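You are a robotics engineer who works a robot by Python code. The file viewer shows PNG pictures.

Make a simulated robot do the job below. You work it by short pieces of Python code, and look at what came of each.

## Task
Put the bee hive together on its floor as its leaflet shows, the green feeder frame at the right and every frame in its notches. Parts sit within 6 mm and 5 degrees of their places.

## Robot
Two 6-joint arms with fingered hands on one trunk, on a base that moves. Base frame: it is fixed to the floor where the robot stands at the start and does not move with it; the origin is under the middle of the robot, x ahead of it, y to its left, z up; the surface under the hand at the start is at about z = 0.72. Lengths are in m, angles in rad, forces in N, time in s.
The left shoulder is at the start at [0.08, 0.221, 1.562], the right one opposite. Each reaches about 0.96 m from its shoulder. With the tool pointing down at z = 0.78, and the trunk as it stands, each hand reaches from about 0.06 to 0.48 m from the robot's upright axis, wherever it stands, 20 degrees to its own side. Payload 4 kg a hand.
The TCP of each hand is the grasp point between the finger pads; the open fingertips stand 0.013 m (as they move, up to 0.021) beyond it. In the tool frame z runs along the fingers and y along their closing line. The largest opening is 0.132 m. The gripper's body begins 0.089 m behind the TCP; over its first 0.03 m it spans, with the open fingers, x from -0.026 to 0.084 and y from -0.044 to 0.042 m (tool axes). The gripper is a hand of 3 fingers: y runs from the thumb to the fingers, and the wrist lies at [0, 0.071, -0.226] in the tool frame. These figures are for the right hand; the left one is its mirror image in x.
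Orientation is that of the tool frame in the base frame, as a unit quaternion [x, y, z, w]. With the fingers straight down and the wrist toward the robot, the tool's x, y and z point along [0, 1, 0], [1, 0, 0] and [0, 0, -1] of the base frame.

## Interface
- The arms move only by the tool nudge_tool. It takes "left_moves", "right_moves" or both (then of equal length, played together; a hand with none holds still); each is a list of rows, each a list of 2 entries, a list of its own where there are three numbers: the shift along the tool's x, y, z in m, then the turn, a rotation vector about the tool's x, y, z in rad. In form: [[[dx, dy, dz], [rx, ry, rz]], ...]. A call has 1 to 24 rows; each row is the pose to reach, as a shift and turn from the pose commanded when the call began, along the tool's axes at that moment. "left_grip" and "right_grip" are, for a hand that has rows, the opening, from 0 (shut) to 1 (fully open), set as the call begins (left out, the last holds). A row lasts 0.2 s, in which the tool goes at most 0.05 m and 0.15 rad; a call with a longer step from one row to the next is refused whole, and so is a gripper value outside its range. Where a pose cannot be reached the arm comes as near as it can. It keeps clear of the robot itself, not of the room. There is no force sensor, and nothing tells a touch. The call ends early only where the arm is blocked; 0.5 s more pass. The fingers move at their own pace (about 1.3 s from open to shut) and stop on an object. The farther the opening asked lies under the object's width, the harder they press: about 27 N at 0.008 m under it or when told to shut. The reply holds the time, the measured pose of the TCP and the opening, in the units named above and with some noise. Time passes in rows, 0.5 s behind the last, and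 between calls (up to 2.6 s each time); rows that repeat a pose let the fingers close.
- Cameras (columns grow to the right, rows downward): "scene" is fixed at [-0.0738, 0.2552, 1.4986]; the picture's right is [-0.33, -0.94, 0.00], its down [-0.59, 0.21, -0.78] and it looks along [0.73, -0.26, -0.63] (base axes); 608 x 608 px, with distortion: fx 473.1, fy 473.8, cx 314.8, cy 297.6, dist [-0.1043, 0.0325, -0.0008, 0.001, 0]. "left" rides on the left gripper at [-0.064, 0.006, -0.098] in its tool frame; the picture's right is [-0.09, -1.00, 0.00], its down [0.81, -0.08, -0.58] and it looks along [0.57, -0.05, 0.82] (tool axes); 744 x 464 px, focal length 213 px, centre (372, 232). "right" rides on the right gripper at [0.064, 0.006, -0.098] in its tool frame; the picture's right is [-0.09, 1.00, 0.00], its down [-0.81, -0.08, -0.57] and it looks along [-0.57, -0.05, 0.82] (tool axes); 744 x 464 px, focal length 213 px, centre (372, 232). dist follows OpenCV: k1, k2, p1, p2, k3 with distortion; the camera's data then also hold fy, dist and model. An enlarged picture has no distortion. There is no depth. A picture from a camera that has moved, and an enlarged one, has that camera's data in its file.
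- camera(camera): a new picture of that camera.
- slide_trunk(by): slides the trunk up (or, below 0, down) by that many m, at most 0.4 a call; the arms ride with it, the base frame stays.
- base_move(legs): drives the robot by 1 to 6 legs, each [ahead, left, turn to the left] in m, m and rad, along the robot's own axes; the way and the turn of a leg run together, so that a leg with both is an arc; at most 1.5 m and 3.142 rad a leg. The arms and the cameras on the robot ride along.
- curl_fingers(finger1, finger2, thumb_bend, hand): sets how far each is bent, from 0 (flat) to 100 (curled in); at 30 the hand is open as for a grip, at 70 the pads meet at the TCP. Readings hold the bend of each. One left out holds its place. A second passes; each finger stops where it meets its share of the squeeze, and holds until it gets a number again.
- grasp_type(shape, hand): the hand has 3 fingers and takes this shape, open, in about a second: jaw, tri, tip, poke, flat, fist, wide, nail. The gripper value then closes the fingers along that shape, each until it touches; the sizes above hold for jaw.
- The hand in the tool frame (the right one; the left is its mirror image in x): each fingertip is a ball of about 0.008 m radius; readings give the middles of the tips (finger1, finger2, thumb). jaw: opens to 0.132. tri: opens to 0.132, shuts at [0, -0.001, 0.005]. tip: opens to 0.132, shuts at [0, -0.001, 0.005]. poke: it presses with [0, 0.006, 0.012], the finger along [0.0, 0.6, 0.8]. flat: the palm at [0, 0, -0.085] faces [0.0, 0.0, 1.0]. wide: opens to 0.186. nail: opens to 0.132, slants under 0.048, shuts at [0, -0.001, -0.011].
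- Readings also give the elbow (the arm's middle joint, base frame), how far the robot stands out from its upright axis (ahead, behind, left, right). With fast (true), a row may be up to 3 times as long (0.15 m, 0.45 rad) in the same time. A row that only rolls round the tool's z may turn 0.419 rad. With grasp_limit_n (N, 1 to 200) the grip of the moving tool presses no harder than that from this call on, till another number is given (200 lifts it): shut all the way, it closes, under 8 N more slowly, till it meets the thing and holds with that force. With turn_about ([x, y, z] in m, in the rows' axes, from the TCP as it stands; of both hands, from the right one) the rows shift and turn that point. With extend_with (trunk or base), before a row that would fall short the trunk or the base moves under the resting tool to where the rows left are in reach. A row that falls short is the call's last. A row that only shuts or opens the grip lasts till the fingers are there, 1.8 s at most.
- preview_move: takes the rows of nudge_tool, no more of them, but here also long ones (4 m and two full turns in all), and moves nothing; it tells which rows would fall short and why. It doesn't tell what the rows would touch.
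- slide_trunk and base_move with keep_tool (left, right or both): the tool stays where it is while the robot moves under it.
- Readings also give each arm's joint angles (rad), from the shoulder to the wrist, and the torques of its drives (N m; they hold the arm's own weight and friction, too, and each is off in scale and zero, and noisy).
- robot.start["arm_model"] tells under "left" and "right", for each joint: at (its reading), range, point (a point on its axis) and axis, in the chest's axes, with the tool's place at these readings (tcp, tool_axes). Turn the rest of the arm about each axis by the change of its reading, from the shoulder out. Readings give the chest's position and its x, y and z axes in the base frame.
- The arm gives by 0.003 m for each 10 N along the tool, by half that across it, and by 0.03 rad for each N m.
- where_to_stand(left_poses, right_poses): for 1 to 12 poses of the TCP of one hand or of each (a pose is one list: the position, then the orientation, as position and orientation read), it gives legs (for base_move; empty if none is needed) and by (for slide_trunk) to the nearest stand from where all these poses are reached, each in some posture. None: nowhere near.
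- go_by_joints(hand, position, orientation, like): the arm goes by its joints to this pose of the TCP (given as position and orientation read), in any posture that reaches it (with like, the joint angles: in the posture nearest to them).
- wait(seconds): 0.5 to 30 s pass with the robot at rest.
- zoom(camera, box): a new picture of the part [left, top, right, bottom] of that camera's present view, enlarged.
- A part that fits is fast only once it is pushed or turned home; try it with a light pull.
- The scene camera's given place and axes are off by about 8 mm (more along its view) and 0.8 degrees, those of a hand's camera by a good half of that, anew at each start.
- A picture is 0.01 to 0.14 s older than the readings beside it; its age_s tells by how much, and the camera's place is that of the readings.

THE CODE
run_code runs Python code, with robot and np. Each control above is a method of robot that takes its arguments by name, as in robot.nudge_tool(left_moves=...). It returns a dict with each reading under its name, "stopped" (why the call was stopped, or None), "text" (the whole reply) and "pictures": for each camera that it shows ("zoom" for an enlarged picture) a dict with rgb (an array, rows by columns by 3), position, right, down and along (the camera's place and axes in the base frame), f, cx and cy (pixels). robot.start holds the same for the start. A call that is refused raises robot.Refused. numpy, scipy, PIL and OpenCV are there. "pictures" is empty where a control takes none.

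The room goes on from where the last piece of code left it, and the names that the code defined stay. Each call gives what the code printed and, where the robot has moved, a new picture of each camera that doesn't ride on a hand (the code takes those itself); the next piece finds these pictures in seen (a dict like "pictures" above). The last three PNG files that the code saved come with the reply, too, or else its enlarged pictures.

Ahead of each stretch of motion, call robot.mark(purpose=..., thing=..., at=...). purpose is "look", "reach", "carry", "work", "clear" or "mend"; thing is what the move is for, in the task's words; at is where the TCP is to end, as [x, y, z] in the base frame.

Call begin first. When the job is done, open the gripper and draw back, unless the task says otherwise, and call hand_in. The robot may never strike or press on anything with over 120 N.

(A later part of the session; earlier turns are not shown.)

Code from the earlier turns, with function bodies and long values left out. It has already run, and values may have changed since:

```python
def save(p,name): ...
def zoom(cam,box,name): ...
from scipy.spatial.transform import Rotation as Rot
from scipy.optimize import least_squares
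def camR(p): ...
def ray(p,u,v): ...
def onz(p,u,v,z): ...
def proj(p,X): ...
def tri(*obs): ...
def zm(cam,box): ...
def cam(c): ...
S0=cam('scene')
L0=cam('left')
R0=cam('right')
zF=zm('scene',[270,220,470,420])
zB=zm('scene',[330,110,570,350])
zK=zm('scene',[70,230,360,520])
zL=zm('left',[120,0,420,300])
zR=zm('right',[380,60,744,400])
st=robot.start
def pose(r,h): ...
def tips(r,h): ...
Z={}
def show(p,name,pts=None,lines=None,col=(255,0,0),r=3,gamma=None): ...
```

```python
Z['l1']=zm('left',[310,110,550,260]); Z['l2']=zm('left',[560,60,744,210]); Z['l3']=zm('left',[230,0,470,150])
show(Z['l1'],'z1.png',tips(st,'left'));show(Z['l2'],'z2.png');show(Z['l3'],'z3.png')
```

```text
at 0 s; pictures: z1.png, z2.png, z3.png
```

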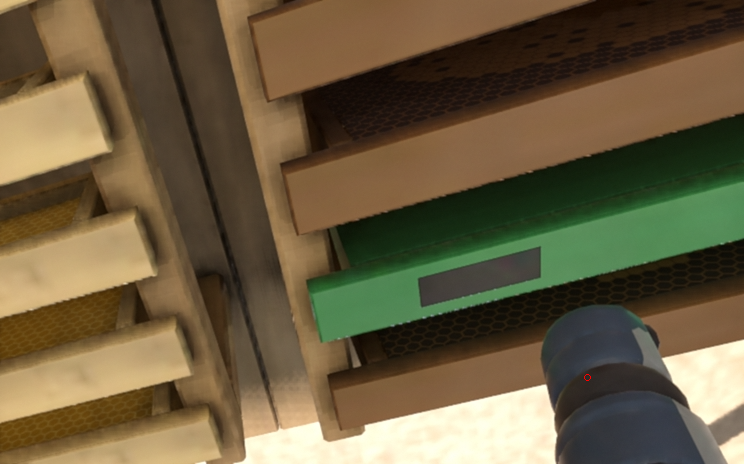

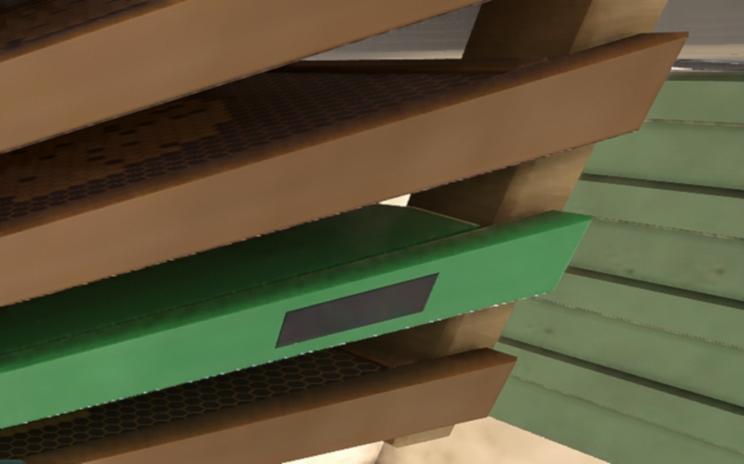

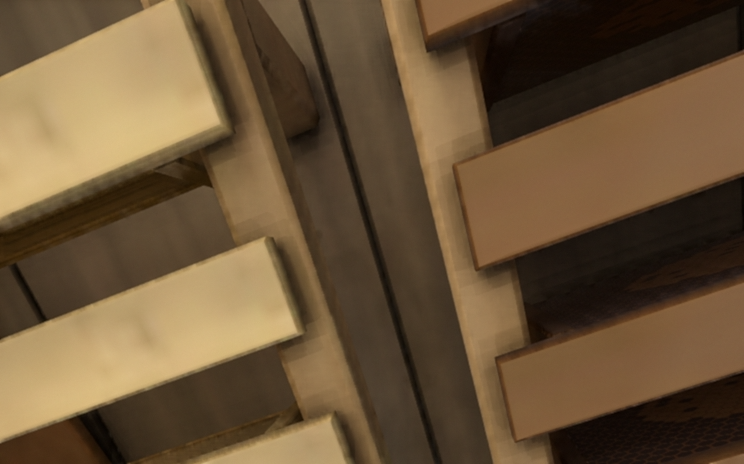

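```python
CAL={'scene':np.zeros(6),'left':np.zeros(6),'right':np.zeros(6)}
def which(p):
    return p['cam']
for k,p in Z.items():
    p['cam']='left' if k[0]=='l' else ('right' if k[0]=='r' and k!='red' else 'scene')
for p in (S0,zF,zB,zK): p['cam']='scene'
L0['cam']=zL['cam']='left'; R0['cam']=zR['cam']='right'
def cor(p,cal=None):
    c=(cal or CAL)[p['cam']]; R=camR(p); q=dict(p)
    q['position']=np.array(p['position'])+R@c[:3]
    R2=R@Rot.from_rotvec(c[3:]).as_matrix(); q['right'],q['down'],q['along']=R2.T
    return q
def P(g,n,u,v,z):
    x,y,t=g[n+'x'],g[n+'y'],g[n+'t']
    # u to the right, v away from the robot
    return np.array([x+v*np.cos(t)+u*np.sin(t), y+v*np.sin(t)-u*np.cos(t), z])
OBS=[]
def ob(f,*ps,w=1.0):
    for p,u,v in ps: OBS.append((f,Z[p] if isinstance(p,str) else p,u,v,w))
G={}
def free(n,*ps,z=None,w=1.0):
    if len(ps)>1: X,_=tri(*[(cor(Z[p] if isinstance(p,str) else p),u,v) for p,u,v in ps])
    else: X=onz(cor(Z[ps[0][0]]),ps[0][1],ps[0][2],G[z])
    G[n+'X'],G[n+'Y']=X[:2]
    if z is None: z=n+'Z'
    G.setdefault(z,X[2])
    ob(lambda g:np.array([g[n+'X'],g[n+'Y'],g[z]]),*ps,w=w)
tl,tr=tips(st,'left'),tips(st,'right')
for X,o in [(tl[2],('tl',298,462)),(tl[1],('tl',187,184)),(tl[0],('tl',265,168)),(tr[0],('tr',113,287)),(tr[1],('tr',168,276)),(tr[2],('tr',380,498))]:
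    ob(lambda g,X=X:X,o,w=0.4)
for i,(s,l) in enumerate([((270,336),(421,307)),((305,317),(419,278)),((371,390),(541,247)),((337,408),(540,277))]): free('pa%d'%i,('k1',*s),('l1',*l),z='zg')
for i,(s,l) in enumerate([((142,140),(276,348)),((171,123),(287,312)),((239,196),(439,273)),((209,215),(422,310))]): free('pb%d'%i,('k2',*s),('l2',*l),z='zg')
for i,(s,l) in enumerate([((71,349),(341,429)),((200,281),(322,342)),((324,217),(298,234)),((440,155),(268,100)),((496,126),(252,22))]): free('fa%d'%i,('k1',*s),('l1',*l),z='zfr',w=0.5)
for i,(s,l) in enumerate([((143,373),(490,417)),((203,337),(516,357)),((262,294),(554,292)),((317,259),(592,216)),((371,217),(638,130)),((424,184),(688,33))]): free('fb%d'%i,('k2',*s),('l2',*l),z='zfr',w=0.5)
free('n1',('f3',367,301),('r3',351,130));free('n2',('f3',378,212),('r3',506,145));free('n3',('f3',387,137),('r3',678,161))
G.update(Cx=0.78,Cy=-0.5,Ct=0.38,CW=0.125,CL=0.135,Cz1=0.83,Cz0=0.81,Cr=0.016, Ex=0.8,Ey=-0.54,Et=0.38,EW=0.125,EL=0.135,Ez1=0.84,Er=0.016,
 Rx=0.78,Ry=-0.5,Rt=0.38,RW=0.135,RL=0.145,Rz0=0.76, Fx=0.76,Fy=-0.17,Ft=0.38,FW=0.125,FL=0.135,Fz1=0.79,Fz0=0.775,FA=0.04,FS=0.06,FSw=0.016,zt=0.73,
 Bx=1.05,By=-0.4,Bt=0.38,BW=0.125,BL=0.135,Bz1=0.98,Bz0=0.82)
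ob(lambda g:P(g,'C',-g['CW'],g['CL'],g['Cz1']),('f3',453,199),('s2',88,263),('r3',439,216))
ob(lambda g:P(g,'C',-g['CW']+g['Cr'],g['CL']-g['Cr'],g['Cz1']),('s2',147,264),('r3',356,301))
ob(lambda g:P(g,'C',-g['CW'],g['CL'],g['Cz0']),('s2',84,311),('r3',356,201))
ob(lambda g:P(g,'C',-g['CW'],-g['CL'],g['Cz1']),('s1',152,413),('r2',150,257))
ob(lambda g:P(g,'C',-g['CW'],-g['CL'],g['Cz0']),('s1',139,459),('r2',144,213))
ob(lambda g:P(g,'C',-g['CW']+g['Cr'],-g['CL']+g['Cr'],g['Cz1']),('s1',138,374),('r2',220,274))
ob(lambda g:P(g,'E',-g['EW'],g['EL'],g['Ez1']),('s2',178,221),('r3',394,372))
ob(lambda g:P(g,'E',-g['EW']+g['Er'],g['EL']-g['Er'],g['Ez1']),('s2',235,224),('r3',316,441))
ob(lambda g:P(g,'E',-g['EW'],-g['EL'],g['Ez1']),('s1',249,377),('r2',139,369))
ob(lambda g:P(g,'E',-g['EW'],-g['EL'],g['Cz1']),('s1',243,398),('r2',137,346))
ob(lambda g:P(g,'E',-g['EW']+g['Er'],-g['EL']+g['Er'],g['Ez1']),('s1',234,340),('r2',206,386))
ob(lambda g:P(g,'E',g['EW'],-g['EL'],g['Ez1']),('s1',559,157),(zR,338,395))
ob(lambda g:P(g,'E',g['EW']-g['Er'],-g['EL']+g['Er'],g['Ez1']),('s1',503,153))
ob(lambda g:P(g,'R',-g['RW'],g['RL'],g['Rz0']),('s2',70,371),('r3',267,205))
ob(lambda g:P(g,'R',-g['RW'],-g['RL'],g['Rz0']),('s1',167,551),('r2',114,196))
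ob(lambda g:P(g,'R',g['RW'],-g['RL'],g['Rz0']),('s1',511,286))
ob(lambda g:P(g,'F',g['FW'],-g['FL']-g['FA'],g['Fz0']),('f2',401,367),('r1',146,382),w=0.7)
ob(lambda g:P(g,'F',-g['FW'],-g['FL']-g['FA'],g['Fz0']),('f1',287,427),w=0.7)
ob(lambda g:P(g,'F',g['FW'],-g['FL'],g['Fz1']),('f2',309,268),('r1',303,324),w=0.7)
ob(lambda g:P(g,'F',-g['FW'],-g['FL'],g['Fz1']),('f1',186,312),w=0.7)
ob(lambda g:P(g,'F',-g['FW'],-g['FL'],g['Fz0']),('f1',186,349),w=0.5)
ob(lambda g:P(g,'F',-g['FW'],g['FL'],g['Fz1']),('red',282,57),w=0.7)
ob(lambda g:P(g,'F',g['FW'],g['FL'],g['Fz1']),('f3',190,267),w=0.7)
ob(lambda g:P(g,'F',g['FS'],-g['FL'],g['Fz1']),('f2',210,336),('r1',225,94),w=0.7)
ob(lambda g:P(g,'F',g['FS'],-g['FL']+g['FSw'],g['Fz1']),('f2',180,317),('r1',277,53),w=0.7)
ob(lambda g:P(g,'F',-g['FS'],-g['FL'],g['Fz1']),('f1',306,231),w=0.7)
ob(lambda g:P(g,'F',-g['FS'],-g['FL']+g['FSw'],g['Fz1']),('f1',272,209),w=0.7)
ob(lambda g:P(g,'B',-g['BW'],-g['BL'],g['Bz1']),('b1',262,315),w=0.7)
ob(lambda g:P(g,'B',g['BW'],-g['BL'],g['Bz1']),('b1',559,179),w=0.7)
ob(lambda g:P(g,'B',g['BW'],g['BL'],g['Bz1']),('b1',207,55),w=0.7)
ob(lambda g:P(g,'B',-g['BW'],-g['BL'],g['Bz0']),('b1',230,579),('f3',372,178),('r3',601,126),w=0.5)
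ob(lambda g:P(g,'B',-g['BW'],-g['BL'],g['zt']),('f3',351,339),('r3',307,106),w=0.5)
ob(lambda g:P(g,'B',g['BW'],-g['BL'],g['Bz0']),('s2',347,59),w=0.3)
def solve(verbose=True,fixed=(),pri=()):
    keys=[k for k in G if k not in fixed]; cams=list(CAL)
    def unpack(x):
        g=dict(G); g.update(zip(keys,x[:len(keys)]))
        cal={c:x[len(keys)+6*i:len(keys)+6*i+6] for i,c in enumerate(cams)}
        return g,cal
    def res(x):
        g,cal=unpack(x); r=[]; cache={}
        for f,p,u,v,w in OBS:
            if id(p) not in cache: cache[id(p)]=cor(p,cal)
            r.extend((proj(cache[id(p)],f(g))[0]-[u,v])*w/1.5)
        r.extend(cal['scene']/[.006,.006,.010,.01,.01,.01])
        for c in ('left','right'): r.extend(cal[c]/[.003,.003,.005,.006,.006,.006])
        for f in pri: r.append(f(g))
        return np.array(r)
    x0=np.r_[[G[k] for k in keys],np.concatenate([CAL[c] for c in cams])]
    s=least_squares(res,x0,loss='soft_l1',x_scale=0.01)
    g,cal=unpack(s.x); G.update(g); CAL.update(cal)
    sd=np.sqrt(np.diag(np.linalg.pinv(s.jac.T@s.jac)))
    if verbose:
        print('rms',np.sqrt(np.mean(s.fun**2)))
        for i,c in enumerate(cams): print(c,CAL[c],sd[len(keys)+6*i:len(keys)+6*i+6])
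        print({k:(round(G[k],4),round(sd[i],4)) for i,k in enumerate(keys) if k[-1] not in 'XY'})
        r=s.fun[:2*len(OBS)].reshape(-1,2)
        for i in np.where(np.abs(r).max(1)>2.5)[0]: print(i,OBS[i][2:],r[i])
solve()
```

```text
rms 0.5110625148160086
scene [-0.0019 -0.0019 -0.0124 -0.0185  0.0046  0.0025] [0.0037 0.0021 0.0021 0.0021 0.0036 0.0018]
left [-0.0007  0.0025  0.0025 -0.0002 -0.004   0.0045] [0.0029 0.002  0.0019 0.0052 0.0057 0.0035]
right [-0.0005 -0.0007  0.0022  0.0024  0.0021 -0.004 ] [0.0028 0.0015 0.0029 0.0042 0.004  0.003 ]
{'zg': (np.float64(0.8813), np.float64(0.0029)), 'zfr': (np.float64(0.8807), np.float64(0.003)), 'n1Z': (np.float64(0.7398), np.float64(0.0039)), 'n2Z': (np.float64(0.79), np.float64(0.0035)), 'n3Z': (np.float64(0.8304), np.float64(0.0032)), 'Cx': (np.float64(0.7882), np.float64(0.0027)), 'Cy': (np.float64(-0.5138), np.float64(0.0012)), 'Ct': (np.float64(0.3812), np.float64(0.0038)), 'CW': (np.float64(0.1325), np.float64(0.0018)), 'CL': (np.float64(0.1346), np.float64(0.0007)), 'Cz1': (np.float64(0.8215), np.float64(0.0029)), 'Cz0': (np.float64(0.7961), np.float64(0.0031)), 'Cr': (np.float64(0.0183), np.float64(0.0003)), 'Ex': (np.float64(0.7823), np.float64(0.0035)), 'Ey': (np.float64(-0.5533), np.float64(0.0036)), 'Et': (np.float64(0.3627), np.float64(0.0034)), 'EW': (np.float64(0.129), np.float64(0.001)), 'EL': (np.float64(0.137), np.float64(0.0007)), 'Ez1': (np.float64(0.8338), np.float64(0.0029)), 'Er': (np.float64(0.0182), np.float64(0.0003)), 'Rx': (np.float64(0.8014), np.float64(0.0038)), 'Ry': (np.float64(-0.5491), np.float64(0.0038)), 'Rt': (np.float64(0.3786), np.float64(0.0035)), 'RW': (np.float64(0.1513), np.float64(0.0012)), 'RL': (np.float64(0.1507), np.float64(0.0009)), 'Rz0': (np.float64(0.7449), np.float64(0.0035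)), 'Fx': (np.float64(0.7263), np.float64(0.0034)), 'Fy': (np.float64(-0.1577), np.float64(0.0019)), 'Ft': (np.float64(0.3895), np.float64(0.0037)), 'FW': (np.float64(0.1336), np.float64(0.0007)), 'FL': (np.float64(0.1339), np.float64(0.0009)), 'Fz1': (np.float64(0.7864), np.float64(0.0031)), 'Fz0': (np.float64(0.7666), np.float64(0.0033)), 'FA': (np.float64(0.0498), np.float64(0.0007)), 'FS': (np.float64(0.0708), np.float64(0.0006)), 'FSw': (np.float64(0.0154), np.float64(0.0006)), 'zt': (np.float64(0.7201), np.float64(0.0041)), 'Bx': (np.float64(1.0814), np.float64(0.0056)), 'By': (np.float64(-0.3935), np.float64(0.0035)), 'Bt': (np.float64(0.3923), np.float64(0.0082)), 'BW': (np.float64(0.1325), np.float64(0.0018)), 'BL': (np.float64(0.1346), np.float64(0.0016)), 'Bz1': (np.float64(0.9701), np.float64(0.0028)), 'Bz0': (np.float64(0.8112), np.float64(0.0034))}
at 0 s; pictures: none, as the robot has not moved
```

```python
TH=0.389; O=np.array([G['Fx'],G['Fy'],0])
RT=Rot.from_euler('z',TH).as_matrix()
def T2B(a,b,z): return O+RT@np.array([a,b,z])
def B2T(X): return (np.array(X)-O)@RT
def oz(p,u,v,z):
    if isinstance(p,str): p=Z[p]
    return B2T(onz(cor(p),u,v,z))
print('table edge',oz(S0,183,572,.72),oz('s1',604,291,.72),oz('f1',420,606,.72),oz(S0,50,350,.72))
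print('red',[oz('red',*q,0.739) for q in [(173,237),(208,220),(418,405),(392,426)]],oz('red',420,440,0.72))
print('brood far ends',[oz('k1',*q,0.881) for q in [(71,349),(137,315),(200,281),(261,248),(324,217),(381,186),(440,155),(496,126),(550,96),(603,69)]],oz('red',20,189,.881),oz('red',73,162,.881))
print('brood near ends',[oz('k2',*q,0.881) for q in [(143,373),(203,337),(262,294),(317,259),(371,217),(424,184),(474,146),(524,114)]],[oz('k3',*q,0.881) for q in [(205,391),(266,349),(327,306),(383,269),(441,227),(494,192)]])
print('sup near',tri((cor(Z['tl']),516,395),(cor(Z['l3']),227,133)),tri((cor(Z['tl']),412,447),(cor(Z['l3']),302,334)),tri((cor(Z['tl']),466,420),(cor(Z['l3']),270,238)))
print('lectern foot',oz('f3',72,267,.72))
print('robot',B2T([0,0,0]))
for n in 'CERB': print(n,B2T([G[n+'x'],G[n+'y'],0]),G[n+'t']-TH)
Z['le']=zm('scene',[180,60,400,280]);Z['le']['cam']='scene'; show(Z['le'],'z1.png')
Z['su']=zm('scene',[70,230,260,420]);Z['su']['cam']='scene'; show(Z['su'],'z2.png')
Z['ro']=zm('scene',[300,330,608,608]);Z['ro']['cam']='scene'; show(Z['ro'],'z3.png')
```

```text
table edge [-0.2513  0.6662  0.72  ] [-0.2533 -0.6112  0.72  ] [-0.245   0.1265  0.72  ] [0.382  0.6563 0.72  ]
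red [array([0.1199, 0.2045, 0.739 ]), array([0.1186, 0.1877, 0.739 ]), array([-0.0165,  0.1939,  0.739 ]), array([-0.0182,  0.2084,  0.739 ])] [-0.0168  0.1934  0.72  ]
brood far ends [array([0.0437, 0.5332, 0.881 ]), array([0.0432, 0.5116, 0.881 ]), array([0.0434, 0.4901, 0.881 ]), array([0.0435, 0.4687, 0.881 ]), array([0.0424, 0.4468, 0.881 ]), array([0.0426, 0.4258, 0.881 ]), array([0.0424, 0.4037, 0.881 ]), array([0.042 , 0.3824, 0.881 ]), array([0.0424, 0.3608, 0.881 ]), array([0.0418, 0.3398, 0.881 ])] [0.0421 0.3179 0.881 ] [0.0415 0.2965 0.881 ]
brood near ends [array([-0.2054,  0.5345,  0.881 ]), array([-0.2072,  0.5138,  0.881 ]), array([-0.2069,  0.4913,  0.881 ]), array([-0.2081,  0.4708,  0.881 ]), array([-0.207 ,  0.4483,  0.881 ]), array([-0.2084,  0.4275,  0.881 ]), array([-0.2076,  0.4056,  0.881 ]), array([-0.2087,  0.3847,  0.881 ])] [array([-0.2078,  0.4058,  0.881 ]), array([-0.2081,  0.3844,  0.881 ]), array([-0.2082,  0.3621,  0.881 ]), array([-0.2089,  0.3416,  0.881 ]), array([-0.2087,  0.319 ,  0.881 ]), array([-0.2094,  0.2986,  0.881 ])]
sup near (array([0.6901, 0.171 , 0.8794]), [0.0004, 0.0004]) (array([0.6739, 0.2103, 0.88  ]), [0.0002, 0.0002]) (array([0.681 , 0.1902, 0.8806]), [0.0002, 0.0002])
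lectern foot [ 0.2397 -0.1657  0.72  ]
robot [-0.6122  0.4213  0.    ]
C [-0.0778 -0.353   0.    ] -0.007763398970245694
E [-0.0982 -0.3873  0.    ] -0.026347520779889444
R [-0.079  -0.3907  0.    ] -0.010389164711992471
B [ 0.2391 -0.3529  0.    ] 0.0033432666086443685
at 0 s; pictures: z1.png, z2.png, z3.png
```

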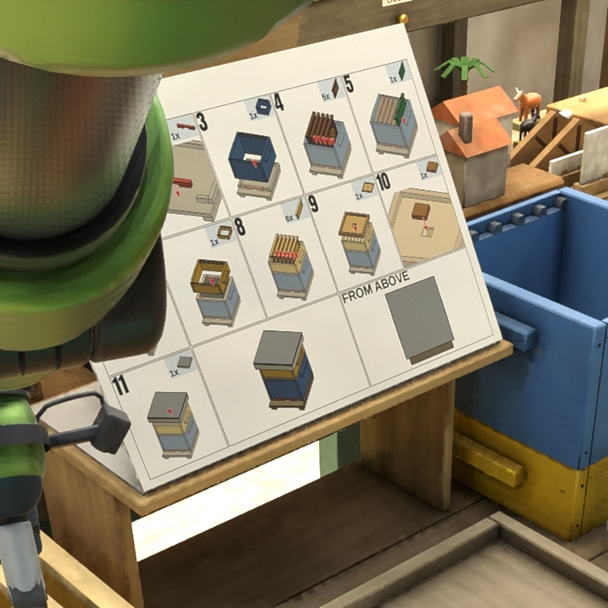

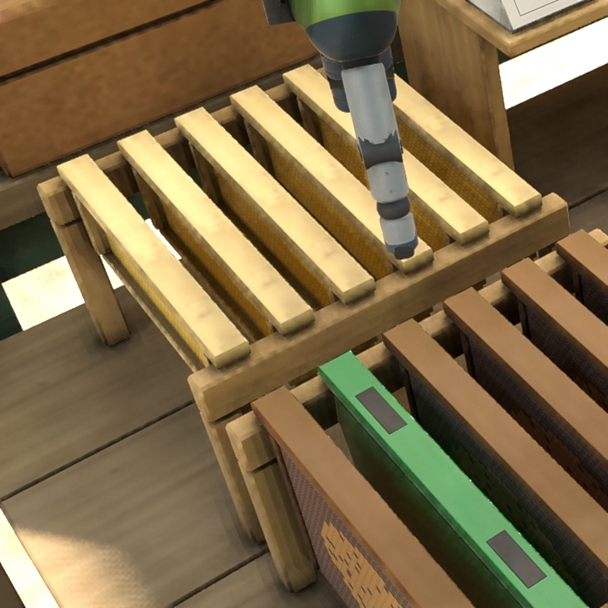

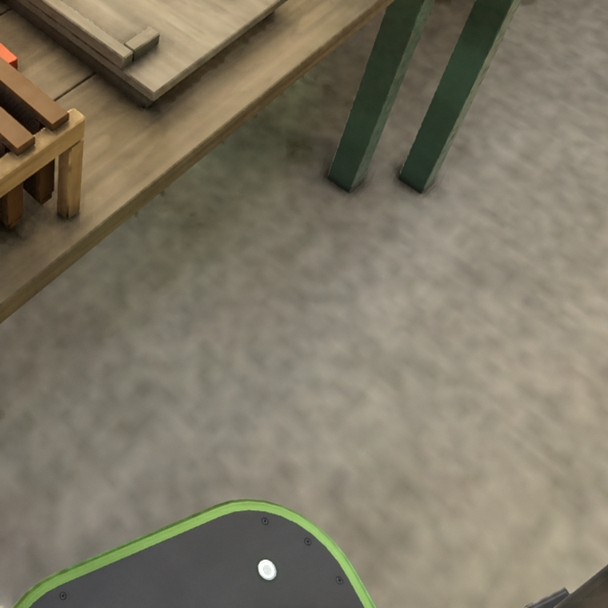

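```python
print('super near',[oz('su',*q,0.881) for q in [(215,357),(248,343),(281,322),(314,309),(343,290),(375,278),(458,231),(489,220),(512,203),(541,194)]])
print('super far',[oz('su',*q,0.881) for q in [(57,163),(88,153),(116,139),(146,129),(175,116),(203,107),(230,94),(258,85),(283,73),(309,64)]])
def oa(p,u,v,a):
    if isinstance(p,str): p=Z[p]
    o,d=ray(cor(p),u,v); o=B2T(o); d=d@RT; return o+d*(a-o[0])/d[0]
def obb(p,u,v,b):
    if isinstance(p,str): p=Z[p]
    o,d=ray(cor(p),u,v); o=B2T(o); d=d@RT; return o+d*(b-o[1])/d[1]
print('lectern feet',oz('le',450,508,.72),oz('le',362,466,.72))
print('lectern ledge L', tri((cor(Z['tl']),510,88),(cor(L0),1,1)))
for z in (0.88,0.9,0.92,0.94): print(z,oz('le',513,345,z),oz('le',141,505,z),oz('le',40,420,z))
print('lectern L foot', oz('l3',317,120,.72), oz(zL,250,45,.72))
print('leg top L',oa('le',131,515,0.24),oa('le',455,380,0.24))
for a_ in (0.3,0.35,0.4,0.45): print(oa('le',406,24,a_))
print('legs',oz('ro',348,192,0),oz('ro',420,192,0))
for z in (0.15,0.2,0.25,0.3): print(z,[onz(cor(Z['ro']),*q,z) for q in [(20,600),(200,506),(250,500),(310,525),(372,605)]])
print('blue handle',obb('b1',136,328,-0.353+.133+.016),obb('b1',130,358,-0.353+.133+.016),obb('b1',150,318,-0.353+.133))
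print('yellow handle',obb('f3',228,181,-0.353+.133+.016),obb('f3',222,214,-0.353+.133+.016),obb('f3',246,170,-0.353+.133))
p=zm('right',[0,0,320,200]);show(p,'z1.png',gamma=0.6)
p=zm('scene',[0,250,300,608]);show(p,'z2.png')
```

```text
super near [array([0.0933, 0.5321, 0.881 ]), array([0.091 , 0.5118, 0.881 ]), array([0.0944, 0.4882, 0.881 ]), array([0.0912, 0.4673, 0.881 ]), array([0.0947, 0.4451, 0.881 ]), array([0.0911, 0.4242, 0.881 ]), array([0.0951, 0.3595, 0.881 ]), array([0.0908, 0.3378, 0.881 ]), array([0.0955, 0.3162, 0.881 ]), array([0.0903, 0.2959, 0.881 ])]
super far [array([0.3468, 0.5292, 0.881 ]), array([0.3436, 0.5084, 0.881 ]), array([0.3464, 0.4869, 0.881 ]), array([0.3437, 0.4657, 0.881 ]), array([0.3449, 0.4432, 0.881 ]), array([0.3418, 0.4229, 0.881 ]), array([0.344 , 0.4005, 0.881 ]), array([0.3409, 0.3794, 0.881 ]), array([0.3429, 0.3578, 0.881 ]), array([0.3407, 0.3371, 0.881 ])]
lectern feet [ 0.2403 -0.1724  0.72  ] [ 0.3732 -0.1582  0.72  ]
lectern ledge L (array([0.8144, 0.158 , 0.931 ]), [0.017, 0.017])
0.88 [ 0.2542 -0.2738  0.88  ] [0.2611 0.2063 0.88  ] [0.4555 0.1945 0.88  ]
0.9 [ 0.2273 -0.243   0.9   ] [0.234  0.2218 0.9   ] [0.4223 0.2104 0.9   ]
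0.92 [ 0.2005 -0.2122  0.92  ] [0.2069 0.2373 0.92  ] [0.389  0.2262 0.92  ]
0.94 [ 0.1736 -0.1814  0.94  ] [0.1799 0.2528 0.94  ] [0.3557 0.2421 0.94  ]
lectern L foot [0.0857 0.297  0.72  ] [0.2502 0.2365 0.72  ]
leg top L [0.24   0.2296 0.8901] [ 0.24   -0.1705  0.8797]
[ 0.3    -0.1487  1.214 ]
[ 0.35   -0.1961  1.1974]
[ 0.4    -0.2434  1.1809]
[ 0.45   -0.2907  1.1644]
legs [-0.2189 -0.5368  0.    ] [-0.3191 -0.6481  0.    ]
0.15 [array([0.2495, 0.1518, 0.15  ]), array([ 0.2686, -0.123 ,  0.15  ]), array([ 0.2516, -0.1932,  0.15  ]), array([ 0.196 , -0.2551,  0.15  ]), array([ 0.0892, -0.2783,  0.15  ])]
0.2 [array([0.2373, 0.1558, 0.2   ]), array([ 0.2557, -0.109 ,  0.2   ]), array([ 0.2393, -0.1765,  0.2   ]), array([ 0.1858, -0.2361,  0.2   ]), array([ 0.083 , -0.2585,  0.2   ])]
0.25 [array([0.2251, 0.1598, 0.25  ]), array([ 0.2429, -0.0949,  0.25  ]), array([ 0.2271, -0.1598,  0.25  ]), array([ 0.1756, -0.2172,  0.25  ]), array([ 0.0767, -0.2387,  0.25  ])]
0.3 [array([0.213 , 0.1637, 0.3   ]), array([ 0.23  , -0.0808,  0.3   ]), array([ 0.2148, -0.1432,  0.3   ]), array([ 0.1654, -0.1982,  0.3   ]), array([ 0.0704, -0.2189,  0.3   ])]
blue handle [ 0.1749 -0.204   0.943 ] [ 0.1773 -0.204   0.9244] [ 0.1791 -0.22    0.9421]
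yellow handle [ 0.1758 -0.204   0.7835] [ 0.1778 -0.204   0.764 ] [ 0.1787 -0.22    0.7817]
at 0 s; pictures: z1.png, z2.png
```

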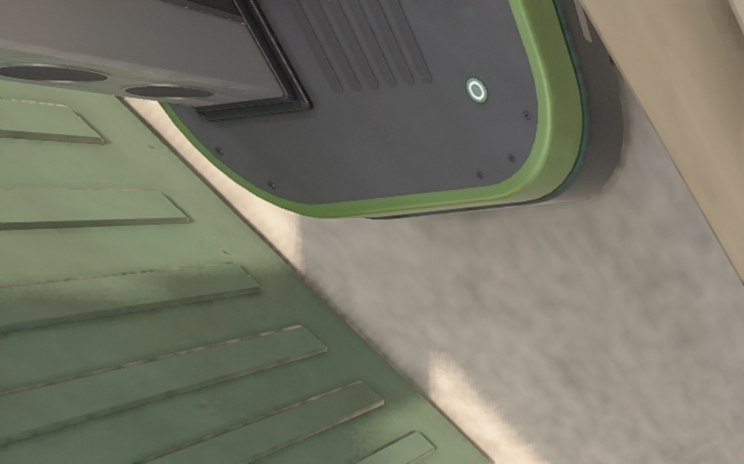

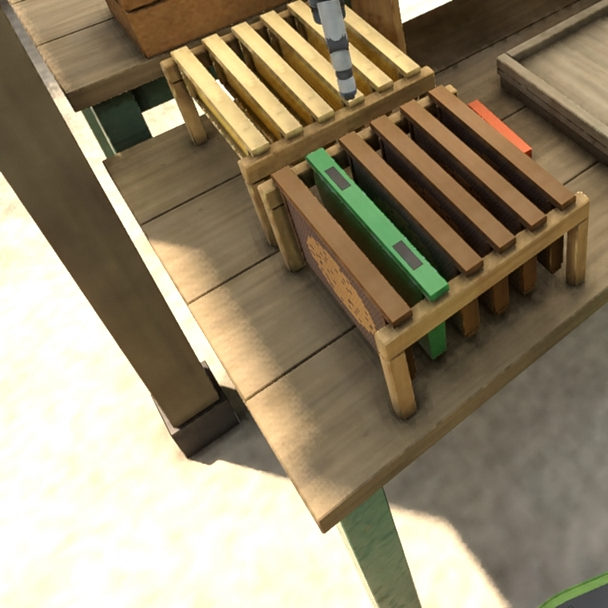

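```python
def zs(cam_,box,name=None,**k):
    p=zm(cam_,box); p['cam']=cam_
    if name: show(p,name,**k)
    return p
Z['b2']=zs('scene',[345,118,400,173],'z1.png',gamma=0.7)
Z['b3']=zs('scene',[395,135,460,200],'z2.png',gamma=0.8)
Z['e1']=zs('scene',[250,125,320,215],'z3.png')
```

```text
at 0 s; pictures: z1.png, z2.png, z3.png
```

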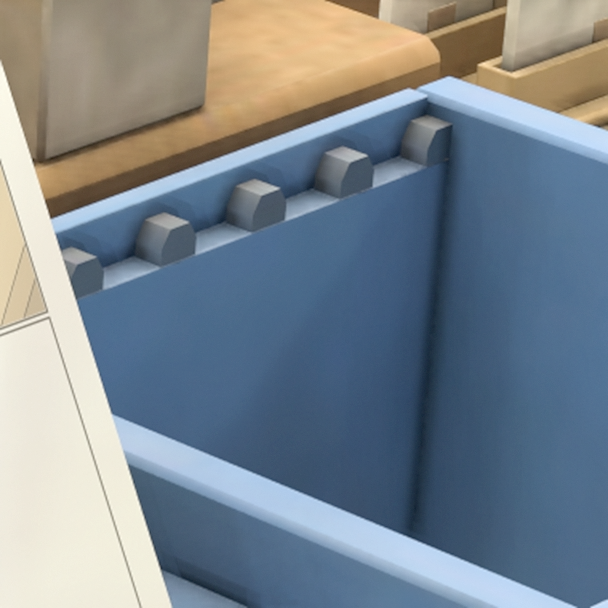

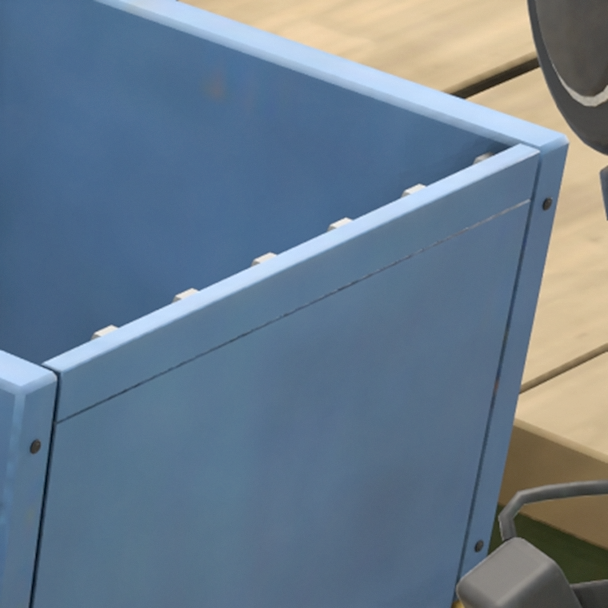

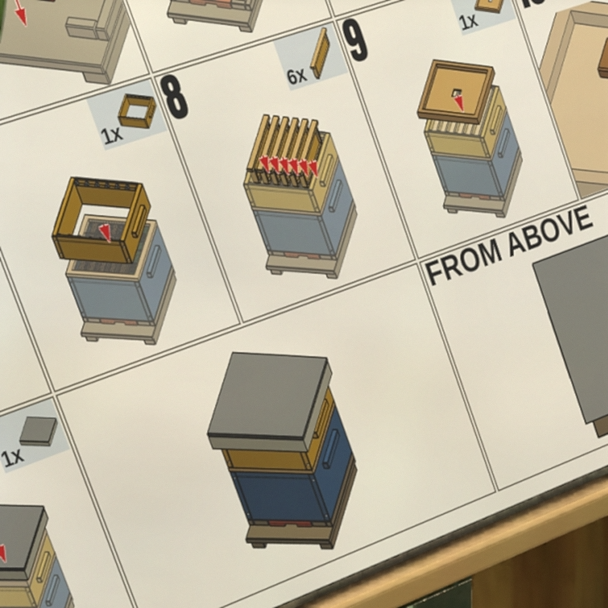

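```python
Bc=B2T([G['Bx'],G['By'],0]); print(Bc)
zt=G['Bz1']
print('corner',oz('b2',447,77,zt)-Bc,oz('b2',418,87,zt)-Bc, oz('b2',428,97,zt)-Bc)
print('front',oz('b3',57,374,zt)-Bc,oz('b3',42,365,zt)-Bc,oz('b3',541,152,zt)-Bc,oz('b3',521,143,zt)-Bc,oz('b3',569,139,zt)-Bc)
print('seam',oa('b3',57,421,Bc[0]-0.134)-Bc,oa('b3',57,374,Bc[0]-0.134)-Bc)
for af in (0.114,0.118):
  print(af)
  for q in [(161,267),(195,253),(253,232),(286,219),(342,199),(373,186),(428,166),(450,157),(161,242),(168,228),(189,220),(195,229)]:
    print(q,oa('b2',*q,Bc[0]+af)-Bc)
```

```text
[ 0.2391 -0.3529  0.    ]
corner [ 0.1341 -0.1294  0.9701] [ 0.1343 -0.1168  0.9701] [ 0.1269 -0.1129  0.9701]
front [-0.1345  0.1179  0.9701] [-0.1278  0.1166  0.9701] [-0.1339 -0.1171  0.9701] [-0.1255 -0.1183  0.9701] [-0.1338 -0.1323  0.9701]
seam [-0.134   0.1145  0.9543] [-0.134   0.1173  0.9697]
0.114
(161, 267) [0.114  0.0128 0.9561]
(195, 253) [ 0.114  -0.0011  0.9565]
(253, 232) [ 0.114  -0.0252  0.9562]
(286, 219) [ 0.114  -0.039   0.9564]
(342, 199) [ 0.114  -0.0629  0.9562]
(373, 186) [ 0.114  -0.0762  0.9566]
(428, 166) [ 0.114  -0.1002  0.9564]
(450, 157) [ 0.114  -0.1099  0.9566]
(161, 242) [0.114  0.0134 0.9634]
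(168, 228) [0.114  0.0109 0.9668]
(189, 220) [0.114  0.0024 0.9668]
(195, 229) [ 0.114  -0.0004  0.9635]
0.118
(161, 267) [0.118  0.0084 0.9537]
(195, 253) [ 0.118  -0.0055  0.9541]
(253, 232) [ 0.118  -0.0297  0.9539]
(286, 219) [ 0.118  -0.0436  0.9541]
(342, 199) [ 0.118  -0.0676  0.9538]
(373, 186) [ 0.118  -0.0809  0.9542]
(428, 166) [ 0.118  -0.1051  0.9541]
(450, 157) [ 0.118  -0.1148  0.9543]
(161, 242) [0.118  0.009  0.9611]
(168, 228) [0.118  0.0065 0.9645]
(189, 220) [ 0.118  -0.0021  0.9645]
(195, 229) [ 0.118  -0.0049  0.9612]
at 0 s; pictures: none, as the robot has not moved
```

```python
AM=st['arm_model']
def rotv(ax,t):
    ax=np.array(ax,float); ax=ax/np.linalg.norm(ax); K=np.array([[0,-ax[2],ax[1]],[ax[2],0,-ax[0]],[-ax[1],ax[0],0]])
    return np.eye(3)+np.sin(t)*K+(1-np.cos(t))*K@K
JI=[0,1,3,4,5,6]
def fk(h,q,pts=False):
    m=AM[h]; R=np.eye(3); t=np.zeros(3); J=[]
    for j in JI:
        c=np.array(m['point'][j]); J.append((R@c+t,R@np.array(m['axis'][j])))
        Rj=rotv(m['axis'][j],q[j]-m['at'][j]); t=R@(c-Rj@c)+t; R=R@Rj
    p=R@np.array(m['tcp'])+t; Rt=R@np.array(m['tool_axes']).T
    return (p,Rt,J) if pts else (p,Rt)
def ik(h,p,R,q0,it=60):
    q=np.array(q0,float); lo,hi=np.array(AM[h]['range']).T
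    for _ in range(it):
        pc,Rc,J=fk(h,q,True)
        e=np.r_[p-pc,0.3*Rot.from_matrix(R@Rc.T).as_rotvec()]
        if np.linalg.norm(e)<1e-5: break
        Jm=np.array([np.r_[np.cross(a,pc-c),0.3*a] for c,a in J]).T
        dq=Jm.T@np.linalg.solve(Jm@Jm.T+1e-4*np.eye(6),e); dq*=min(1,0.4/np.abs(dq).max())
        q[JI]+=dq; q=np.clip(q,lo,hi)
    return q,np.linalg.norm(e)
def ori(yaw,tilt_a=0,tilt_b=0):
    "tool orientation in table frame: tool y at angle yaw(deg) from +a; then fingers lean toward +a / +b"
    y=np.array([np.cos(np.radians(yaw)),np.sin(np.radians(yaw)),0]); z=np.array([0,0,-1.]); M=np.array([np.cross(y,z),y,z]).T
    return rotv([1,0,0],np.radians(tilt_b))@rotv([0,1,0],-np.radians(tilt_a))@M
def reach(h,pT,RTool,stand,q0=None):
    a0,b0,hd,zc=stand; Rz=rotv([0,0,1],hd)
    p=Rz.T@(np.array(pT)-[a0,b0,zc])-[0.009,0,0]; R=Rz.T@RTool
    seeds=[q0] if q0 is not None else [[0,0.6,0,1.0,r,s,w] for r in (-1.2,0,1.2) for s in (-1,) for w in (-2,0,2)]
    out=[]
    for s in seeds:
        q,e=ik(h,p,R,s)
        if e<1e-3 and not any(np.abs(q-o).max()<0.05 for o in out): out.append(q)
    return out
print(onz(cor(R0),130,45,0.27),onz(cor(R0),85,50,0.27))
tasks=[('left','red-90',(0.051,0.198,0.733),ori(-90)),('left','red+90',(0.051,0.198,0.733),ori(90)),('left','redp0',(-0.126,0,0.78),ori(0)),('left','redp180',(-0.126,0,0.78),ori(180)),
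('left','boxL+',(0.16,-0.227,0.955),ori(90)),('left','boxL-',(0.16,-0.227,0.955),ori(-90)),('right','boxR-',(0.32,-0.478,0.955),ori(-90)),('right','boxR+',(0.32,-0.478,0.955),ori(90)),
('left','boxLp+',(-0.08,0.125,0.93),ori(90)),('left','boxLp-',(-0.08,0.125,0.93),ori(-90)),('right','boxRp',(0.08,-0.125,0.93),ori(-90)),
('left','fr+',(-0.083,0.52,0.875),ori(90)),('left','fr-',(-0.083,0.52,0.875),ori(-90)),('left','frp+',(0,-0.095,1.12),ori(90)),('left','frp-',(0,-0.095,1.12),ori(-90)),
('left','sfr+',(0.218,0.52,0.875),ori(90)),('left','sfr-',(0.218,0.52,0.875),ori(-90)),
('left','supL-',(0.15,-0.227,0.795),ori(-90)),('right','supR',(0.33,-0.478,0.795),ori(-90)),
('left','exL+',(-0.098,-0.262,0.83),ori(90)),('right','exR',(-0.098,-0.512,0.83),ori(-90))]
for stand in [(-0.42,-0.05,0,1.45),(-0.42,-0.15,0,1.35),(-0.45,0.1,0,1.5)]:
    print(stand)
    for h,n,p,R in tasks:
        print('  ',n,[np.round(q[JI],2).tolist() for q in reach(h,p,R,stand)])
```

```text
[-0.0636 -0.1291  0.27  ] [-0.1967 -0.1278  0.27  ]
(-0.42, -0.05, 0, 1.45)
   red-90 [[-0.11, 0.08, 1.24, -0.7, -1.45, -1.32]]
   red+90 [[0.25, 0.11, 1.21, 0.67, -1.53, 1.22]]
   redp0 []
   redp180 [[-0.89, -0.41, 1.84, -0.62, -1.04, -2.04]]
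   boxL+ [[-0.58, 0.62, 1.09, 0.59, -1.33, 2.12]]
   boxL- []
   boxR- []
   boxR+ []
   boxLp+ [[0.1, -0.31, 2.21, 0.74, -1.88, 1.72]]
   boxLp- []
   boxRp [[-0.18, 0.13, 1.76, 0.69, -1.7, 1.91]]
   fr+ []
   fr- [[0.83, -0.01, 1.77, -0.48, -1.24, -2.37]]
   frp+ [[-0.53, 0.29, 2.17, 0.65, -1.98, 2.51]]
   frp- []
   sfr+ []
   sfr- [[0.47, 0.81, 0.52, -0.71, -1.09, -1.78]]
   supL- []
   supR []
   exL+ [[-0.99, 0.14, 1.45, 0.43, -1.03, 2.45]]
   exR []
(-0.42, -0.15, 0, 1.35)
   red-90 [[0.14, 0.02, 1.6, -0.69, -1.52, -1.72]]
   red+90 [[0.47, 0.14, 1.46, 0.65, -1.9, 1.22]]
   redp0 []
   redp180 [[-0.47, -0.62, 2.25, -0.35, -1.02, -2.58]]
   boxL+ [[-0.43, 0.55, 1.52, 0.63, -1.7, 2.21]]
   boxL- []
   boxR- [[0.27, 1.0, 0.68, 0.7, -1.83, 1.44]]
   boxR+ [[0.06, 0.89, 0.9, -0.7, -1.7, -1.75]]
   boxLp+ []
   boxLp- []
   boxRp [[-0.4, 0.29, 1.85, 0.65, -1.78, 2.23]]
   fr+ []
   fr- [[0.98, 0.24, 1.75, -0.37, -1.39, -2.6]]
   frp+ []
   frp- []
   sfr+ []
   sfr- [[0.6, 1.0, 0.44, -0.64, -1.1, -1.97]]
   supL- [[-0.65, 0.71, 0.76, -0.57, -1.89, -0.99]]
   supR []
   exL+ [[-0.84, -0.05, 1.97, 0.46, -1.38, 2.45]]
   exR []
(-0.45, 0.1, 0, 1.5)
   red-90 [[-0.44, 0.44, 0.54, -0.63, -1.38, -0.88]]
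   red+90 [[-0.13, 0.26, 0.84, 0.78, -1.14, 1.34]]
   redp0 [[-0.8, 0.26, 0.99, 0.49, -1.76, 0.77]]
   redp180 [[-1.09, 0.01, 1.32, -0.7, -1.07, -1.79]]
   boxL+ []
   boxL- []
   boxR- []
   boxR+ []
   boxLp+ [[-0.41, -0.18, 1.95, 0.63, -1.47, 2.02]]
   boxLp- []
   boxRp [[0.17, 0.19, 1.53, 0.71, -1.8, 1.54]]
   fr+ []
   fr- [[0.43, -0.19, 1.8, -0.65, -1.33, -1.93]]
   frp+ [[-0.76, 0.46, 1.72, 0.49, -1.64, 2.5]]
   frp- []
   sfr+ []
   sfr- [[0.22, 0.82, 0.32, -0.77, -1.12, -1.45]]
   supL- []
   supR []
   exL+ []
   exR [[1.05, 0.52, 0.74, 0.34, -1.88, 0.53]]
at 0 s; pictures: none, as the robot has not moved
```

```python
import itertools,time
def wristgeo(h):
    m=AM[h]; S=np.array(m['point'][1]); E=np.array(m['point'][3]); W=np.array(m['point'][5]); ax=-np.array(m['axis'][4])
    L1=np.linalg.norm(E-S); L2=np.linalg.norm(W-E)
    el=lambda v:np.arctan2(v[2],np.hypot(v[0],v[1]))
    return S,L1,L2,el(ax)-el(W-E), m['at'][1]-el(E-S), m['at'][3]-(el(W-E)-el(E-S))
WG={h:wristgeo(h) for h in AM}; print(WG)
def aik(h,p,R,a0,b0,hd,zc):
    "vectorised over stands; returns margins, joints"
    S,L1,L2,off,c1,c3=WG[h]; sg=1 if h=='left' else -1
    W=np.array(p)+R@[0,0.071,-0.226]; ax=R@np.array([0,-0.6388,0.7694])
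    sx=a0+0.083*np.cos(hd)-sg*0.2208*np.sin(hd); sy=b0+0.083*np.sin(hd)+sg*0.2208*np.cos(hd)
    dx,dy,dz=W[0]-sx,W[1]-sy,W[2]-zc; r=np.hypot(dx,dy); D=np.hypot(r,dz); az=np.arctan2(dy,dx)
    ce=np.clip((D*D-L1*L1-L2*L2)/(2*L1*L2),-1,1); e=np.arccos(ce)
    u=np.arctan2(dz,r)-np.arctan2(L2*np.sin(e),L1+L2*np.cos(e)); f=u+e+off
    fd=np.array([np.cos(f)*np.cos(az),np.cos(f)*np.sin(az),np.sin(f)])
    pit=np.arccos(np.clip(np.tensordot(ax,fd,1),-1,1))
    q1=u+c1;q3=e+c3
    m=np.minimum.reduce([2.007-pit,(L1+L2-0.008-D)*5,2.565-q3,q1+1.15,1.87-np.abs(az-hd),pit-0.3])
    ez=zc+L1*np.sin(u)
    return m,ez,pit
def search(ps,A=np.arange(-0.6,-0.33,0.02),Bs=np.arange(-0.28,0.31,0.02),H=(0,),Zs=np.arange(1.2,1.59,0.02),top=4):
    a0,b0,hd,zc=[x.ravel() for x in np.meshgrid(A,Bs,np.radians(H),Zs,indexing='ij')]
    M=np.minimum.reduce([aik(h,p,R,a0,b0,hd,zc)[0] for h,p,R in ps])
    idx=np.argsort(-M)[:top]
    return [(round(M[i],2),round(a0[i],2),round(b0[i],2),round(np.degrees(hd[i])),round(zc[i],2)) for i in idx]
def fl(x): return [tuple(float(v) for v in t) for t in x]
def red(y2): return [('left',(0.051,0.198,0.733),ori(-90)),('left',(0.051,0.198,0.85),ori(-90)),('left',(-0.126,0,0.78),ori(y2)),('left',(-0.126,0,0.86),ori(y2))]
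def box(ztop,zput,tl,tr,yl=90,dl=-0.085,lift=0.04):
    ps=[]
    for c,z in [((0.239,-0.353),ztop-0.015),((0.239,-0.353),ztop+lift),((0,-0.353),max(ztop+lift,zput+0.02)),((0,0),zput+0.02),((0,0),zput-0.015)]:
        ps+=[('left',(c[0]+dl,c[1]+0.126,z),ori(yl,tl)),('right',(c[0]-dl,c[1]-0.126,z),ori(-90,tr))]
    return ps
print('red0',fl(search(red(0)))); print('red180',fl(search(red(180))))
for t in (0,10,20,30):
    print('blue',t,fl(search(box(0.97,0.946,t,t))))
    print('blue+red180',t,fl(search(box(0.97,0.946,t,t)+red(180))))
    print('super+',t,fl(search(box(0.81,1.048,t,t))))
    print('super-',t,fl(search(box(0.81,1.048,t,t,yl=-90))))
def frames(ar,zrim,depth,y=90,t=0):
    ps=[]
    for b in (0.307,0.523):
        for z in (0.877,0.877+depth+0.02): ps.append(('left',(ar,b,z),ori(y,t)))
    for b in (-0.095,0.095):
        for z in (zrim,zrim+depth+0.02): ps.append(('left',(0,b,z),ori(y,t)))
    return ps
for y in (90,-90):
  for H in [(0,),(-30,-20,-10,10,20,30)]:
    print('brood',y,fl(search(frames(-0.083,0.946,0.145,y),H=H)))
    print('superfr',y,fl(search(frames(0.218,1.048,0.075,y),H=H)))
```

```text
{'left': (array([0.0742, 0.2212, 0.0004]), np.float64(0.37692584151262437), np.float64(0.34413540939577847), np.float64(0.11049793131761701), np.float64(1.4662504987331926), np.float64(0.21130397175360327)), 'right': (array([ 0.0742, -0.2204,  0.0005]), np.float64(0.3769430460958261), np.float64(0.3441111157751228), np.float64(0.561131410333534), np.float64(1.466307544629991), np.float64(0.21132376928722207))}
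red0 [(0.16, -0.34, 0.08, 0.0, 1.54), (0.15, -0.34, 0.06, 0.0, 1.54), (0.14, -0.34, 0.0, 0.0, 1.56), (0.14, -0.36, 0.12, 0.0, 1.52)]
red180 [(0.45, -0.34, -0.1, 0.0, 1.5), (0.45, -0.34, -0.12, 0.0, 1.5), (0.43, -0.36, -0.12, 0.0, 1.48), (0.43, -0.34, -0.08, 0.0, 1.5)]
blue 0 [(-0.15, -0.38, -0.28, 0.0, 1.58), (-0.15, -0.38, -0.26, 0.0, 1.58), (-0.16, -0.36, -0.26, 0.0, 1.58), (-0.17, -0.36, -0.28, 0.0, 1.58)]
blue+red180 0 [(-0.15, -0.38, -0.28, 0.0, 1.58), (-0.15, -0.38, -0.26, 0.0, 1.58), (-0.16, -0.36, -0.26, 0.0, 1.58), (-0.17, -0.36, -0.28, 0.0, 1.58)]
super+ 0 [(-0.41, -0.34, 0.0, 0.0, 1.2), (-0.42, -0.34, -0.02, 0.0, 1.2), (-0.43, -0.34, -0.2, 0.0, 1.54), (-0.43, -0.36, 0.0, 0.0, 1.2)]
super- 0 [(-0.47, -0.34, -0.28, 0.0, 1.58), (-0.48, -0.36, -0.28, 0.0, 1.56), (-0.48, -0.34, -0.26, 0.0, 1.58), (-0.48, -0.34, -0.28, 0.0, 1.56)]
blue 10 [(-0.06, -0.4, -0.28, 0.0, 1.58), (-0.06, -0.38, -0.26, 0.0, 1.58), (-0.07, -0.38, -0.24, 0.0, 1.58), (-0.07, -0.4, -0.26, 0.0, 1.58)]
blue+red180 10 [(-0.07, -0.38, -0.24, 0.0, 1.58), (-0.08, -0.36, -0.24, 0.0, 1.58), (-0.09, -0.4, -0.26, 0.0, 1.56), (-0.09, -0.38, -0.26, 0.0, 1.58)]
super+ 10 [(-0.32, -0.34, -0.2, 0.0, 1.56), (-0.32, -0.36, -0.2, 0.0, 1.54), (-0.34, -0.38, -0.2, 0.0, 1.52), (-0.34, -0.34, -0.18, 0.0, 1.56)]
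super- 10 [(-0.37, -0.34, -0.28, 0.0, 1.58), (-0.39, -0.36, -0.28, 0.0, 1.56), (-0.4, -0.34, -0.26, 0.0, 1.58), (-0.4, -0.38, -0.28, 0.0, 1.54)]
blue 20 [(0.04, -0.4, -0.24, 0.0, 1.58), (0.03, -0.38, -0.22, 0.0, 1.58), (0.03, -0.4, -0.22, 0.0, 1.58), (0.02, -0.42, -0.24, 0.0, 1.56)]
blue+red180 20 [(-0.0, -0.38, -0.22, 0.0, 1.56), (-0.01, -0.42, -0.24, 0.0, 1.54), (-0.01, -0.4, -0.22, 0.0, 1.56), (-0.02, -0.36, -0.2, 0.0, 1.58)]
super+ 20 [(-0.24, -0.36, -0.18, 0.0, 1.54), (-0.24, -0.38, -0.18, 0.0, 1.52), (-0.25, -0.34, -0.18, 0.0, 1.56), (-0.25, -0.4, -0.18, 0.0, 1.5)]
super- 20 [(-0.32, -0.38, -0.28, 0.0, 1.56), (-0.32, -0.4, -0.28, 0.0, 1.54), (-0.32, -0.36, -0.28, 0.0, 1.58), (-0.33, -0.38, -0.26, 0.0, 1.56)]
blue 30 [(0.12, -0.38, -0.2, 0.0, 1.58), (0.12, -0.4, -0.22, 0.0, 1.58), (0.11, -0.4, -0.2, 0.0, 1.56), (0.1, -0.42, -0.22, 0.0, 1.56)]
blue+red180 30 [(0.08, -0.4, -0.2, 0.0, 1.54), (0.06, -0.38, -0.18, 0.0, 1.56), (0.06, -0.46, -0.22, 0.0, 1.5), (0.06, -0.44, -0.2, 0.0, 1.52)]
super+ 30 [(-0.16, -0.36, -0.16, 0.0, 1.52), (-0.16, -0.38, -0.16, 0.0, 1.5), (-0.17, -0.42, -0.18, 0.0, 1.46), (-0.17, -0.4, -0.16, 0.0, 1.48)]
super- 30 [(-0.24, -0.48, -0.28, 0.0, 1.44), (-0.25, -0.5, -0.28, 0.0, 1.42), (-0.25, -0.46, -0.28, 0.0, 1.46), (-0.25, -0.42, -0.28, 0.0, 1.52)]
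brood 90 [(-0.02, -0.34, 0.3, 0.0, 1.56), (-0.04, -0.36, 0.28, 0.0, 1.58), (-0.04, -0.34, 0.28, 0.0, 1.58), (-0.05, -0.36, 0.3, 0.0, 1.56)]
superfr 90 [(0.23, -0.34, 0.3, 0.0, 1.54), (0.22, -0.34, 0.26, 0.0, 1.56), (0.21, -0.36, 0.26, 0.0, 1.54), (0.21, -0.34, 0.28, 0.0, 1.56)]
brood 90 [(-0.03, -0.38, 0.3, -10.0, 1.58), (-0.04, -0.36, 0.3, -10.0, 1.58), (-0.04, -0.34, 0.26, 10.0, 1.58), (-0.05, -0.4, 0.3, -10.0, 1.58)]
superfr 90 [(0.26, -0.34, 0.3, -10.0, 1.58), (0.24, -0.38, 0.3, -20.0, 1.58), (0.24, -0.34, 0.28, -10.0, 1.58), (0.24, -0.36, 0.3, -10.0, 1.56)]
brood -90 [(-0.06, -0.6, -0.1, 0.0, 1.58), (-0.07, -0.6, -0.08, 0.0, 1.58), (-0.09, -0.58, -0.04, 0.0, 1.58), (-0.09, -0.6, -0.14, 0.0, 1.56)]
superfr -90 [(-0.35, -0.46, 0.08, 0.0, 1.58), (-0.35, -0.46, 0.06, 0.0, 1.58), (-0.35, -0.48, 0.08, 0.0, 1.56), (-0.36, -0.46, 0.1, 0.0, 1.58)]
brood -90 [(-0.06, -0.48, -0.1, 30.0, 1.58), (-0.06, -0.56, -0.1, 10.0, 1.58), (-0.06, -0.52, -0.1, 20.0, 1.58), (-0.06, -0.6, -0.14, 30.0, 1.4)]
superfr -90 [(-0.32, -0.34, -0.12, -30.0, 1.2), (-0.34, -0.34, 0.06, 30.0, 1.58), (-0.34, -0.56, 0.14, -30.0, 1.58), (-0.34, -0.42, 0.06, 10.0, 1.58)]
at 0 s; pictures: none, as the robot has not moved
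```

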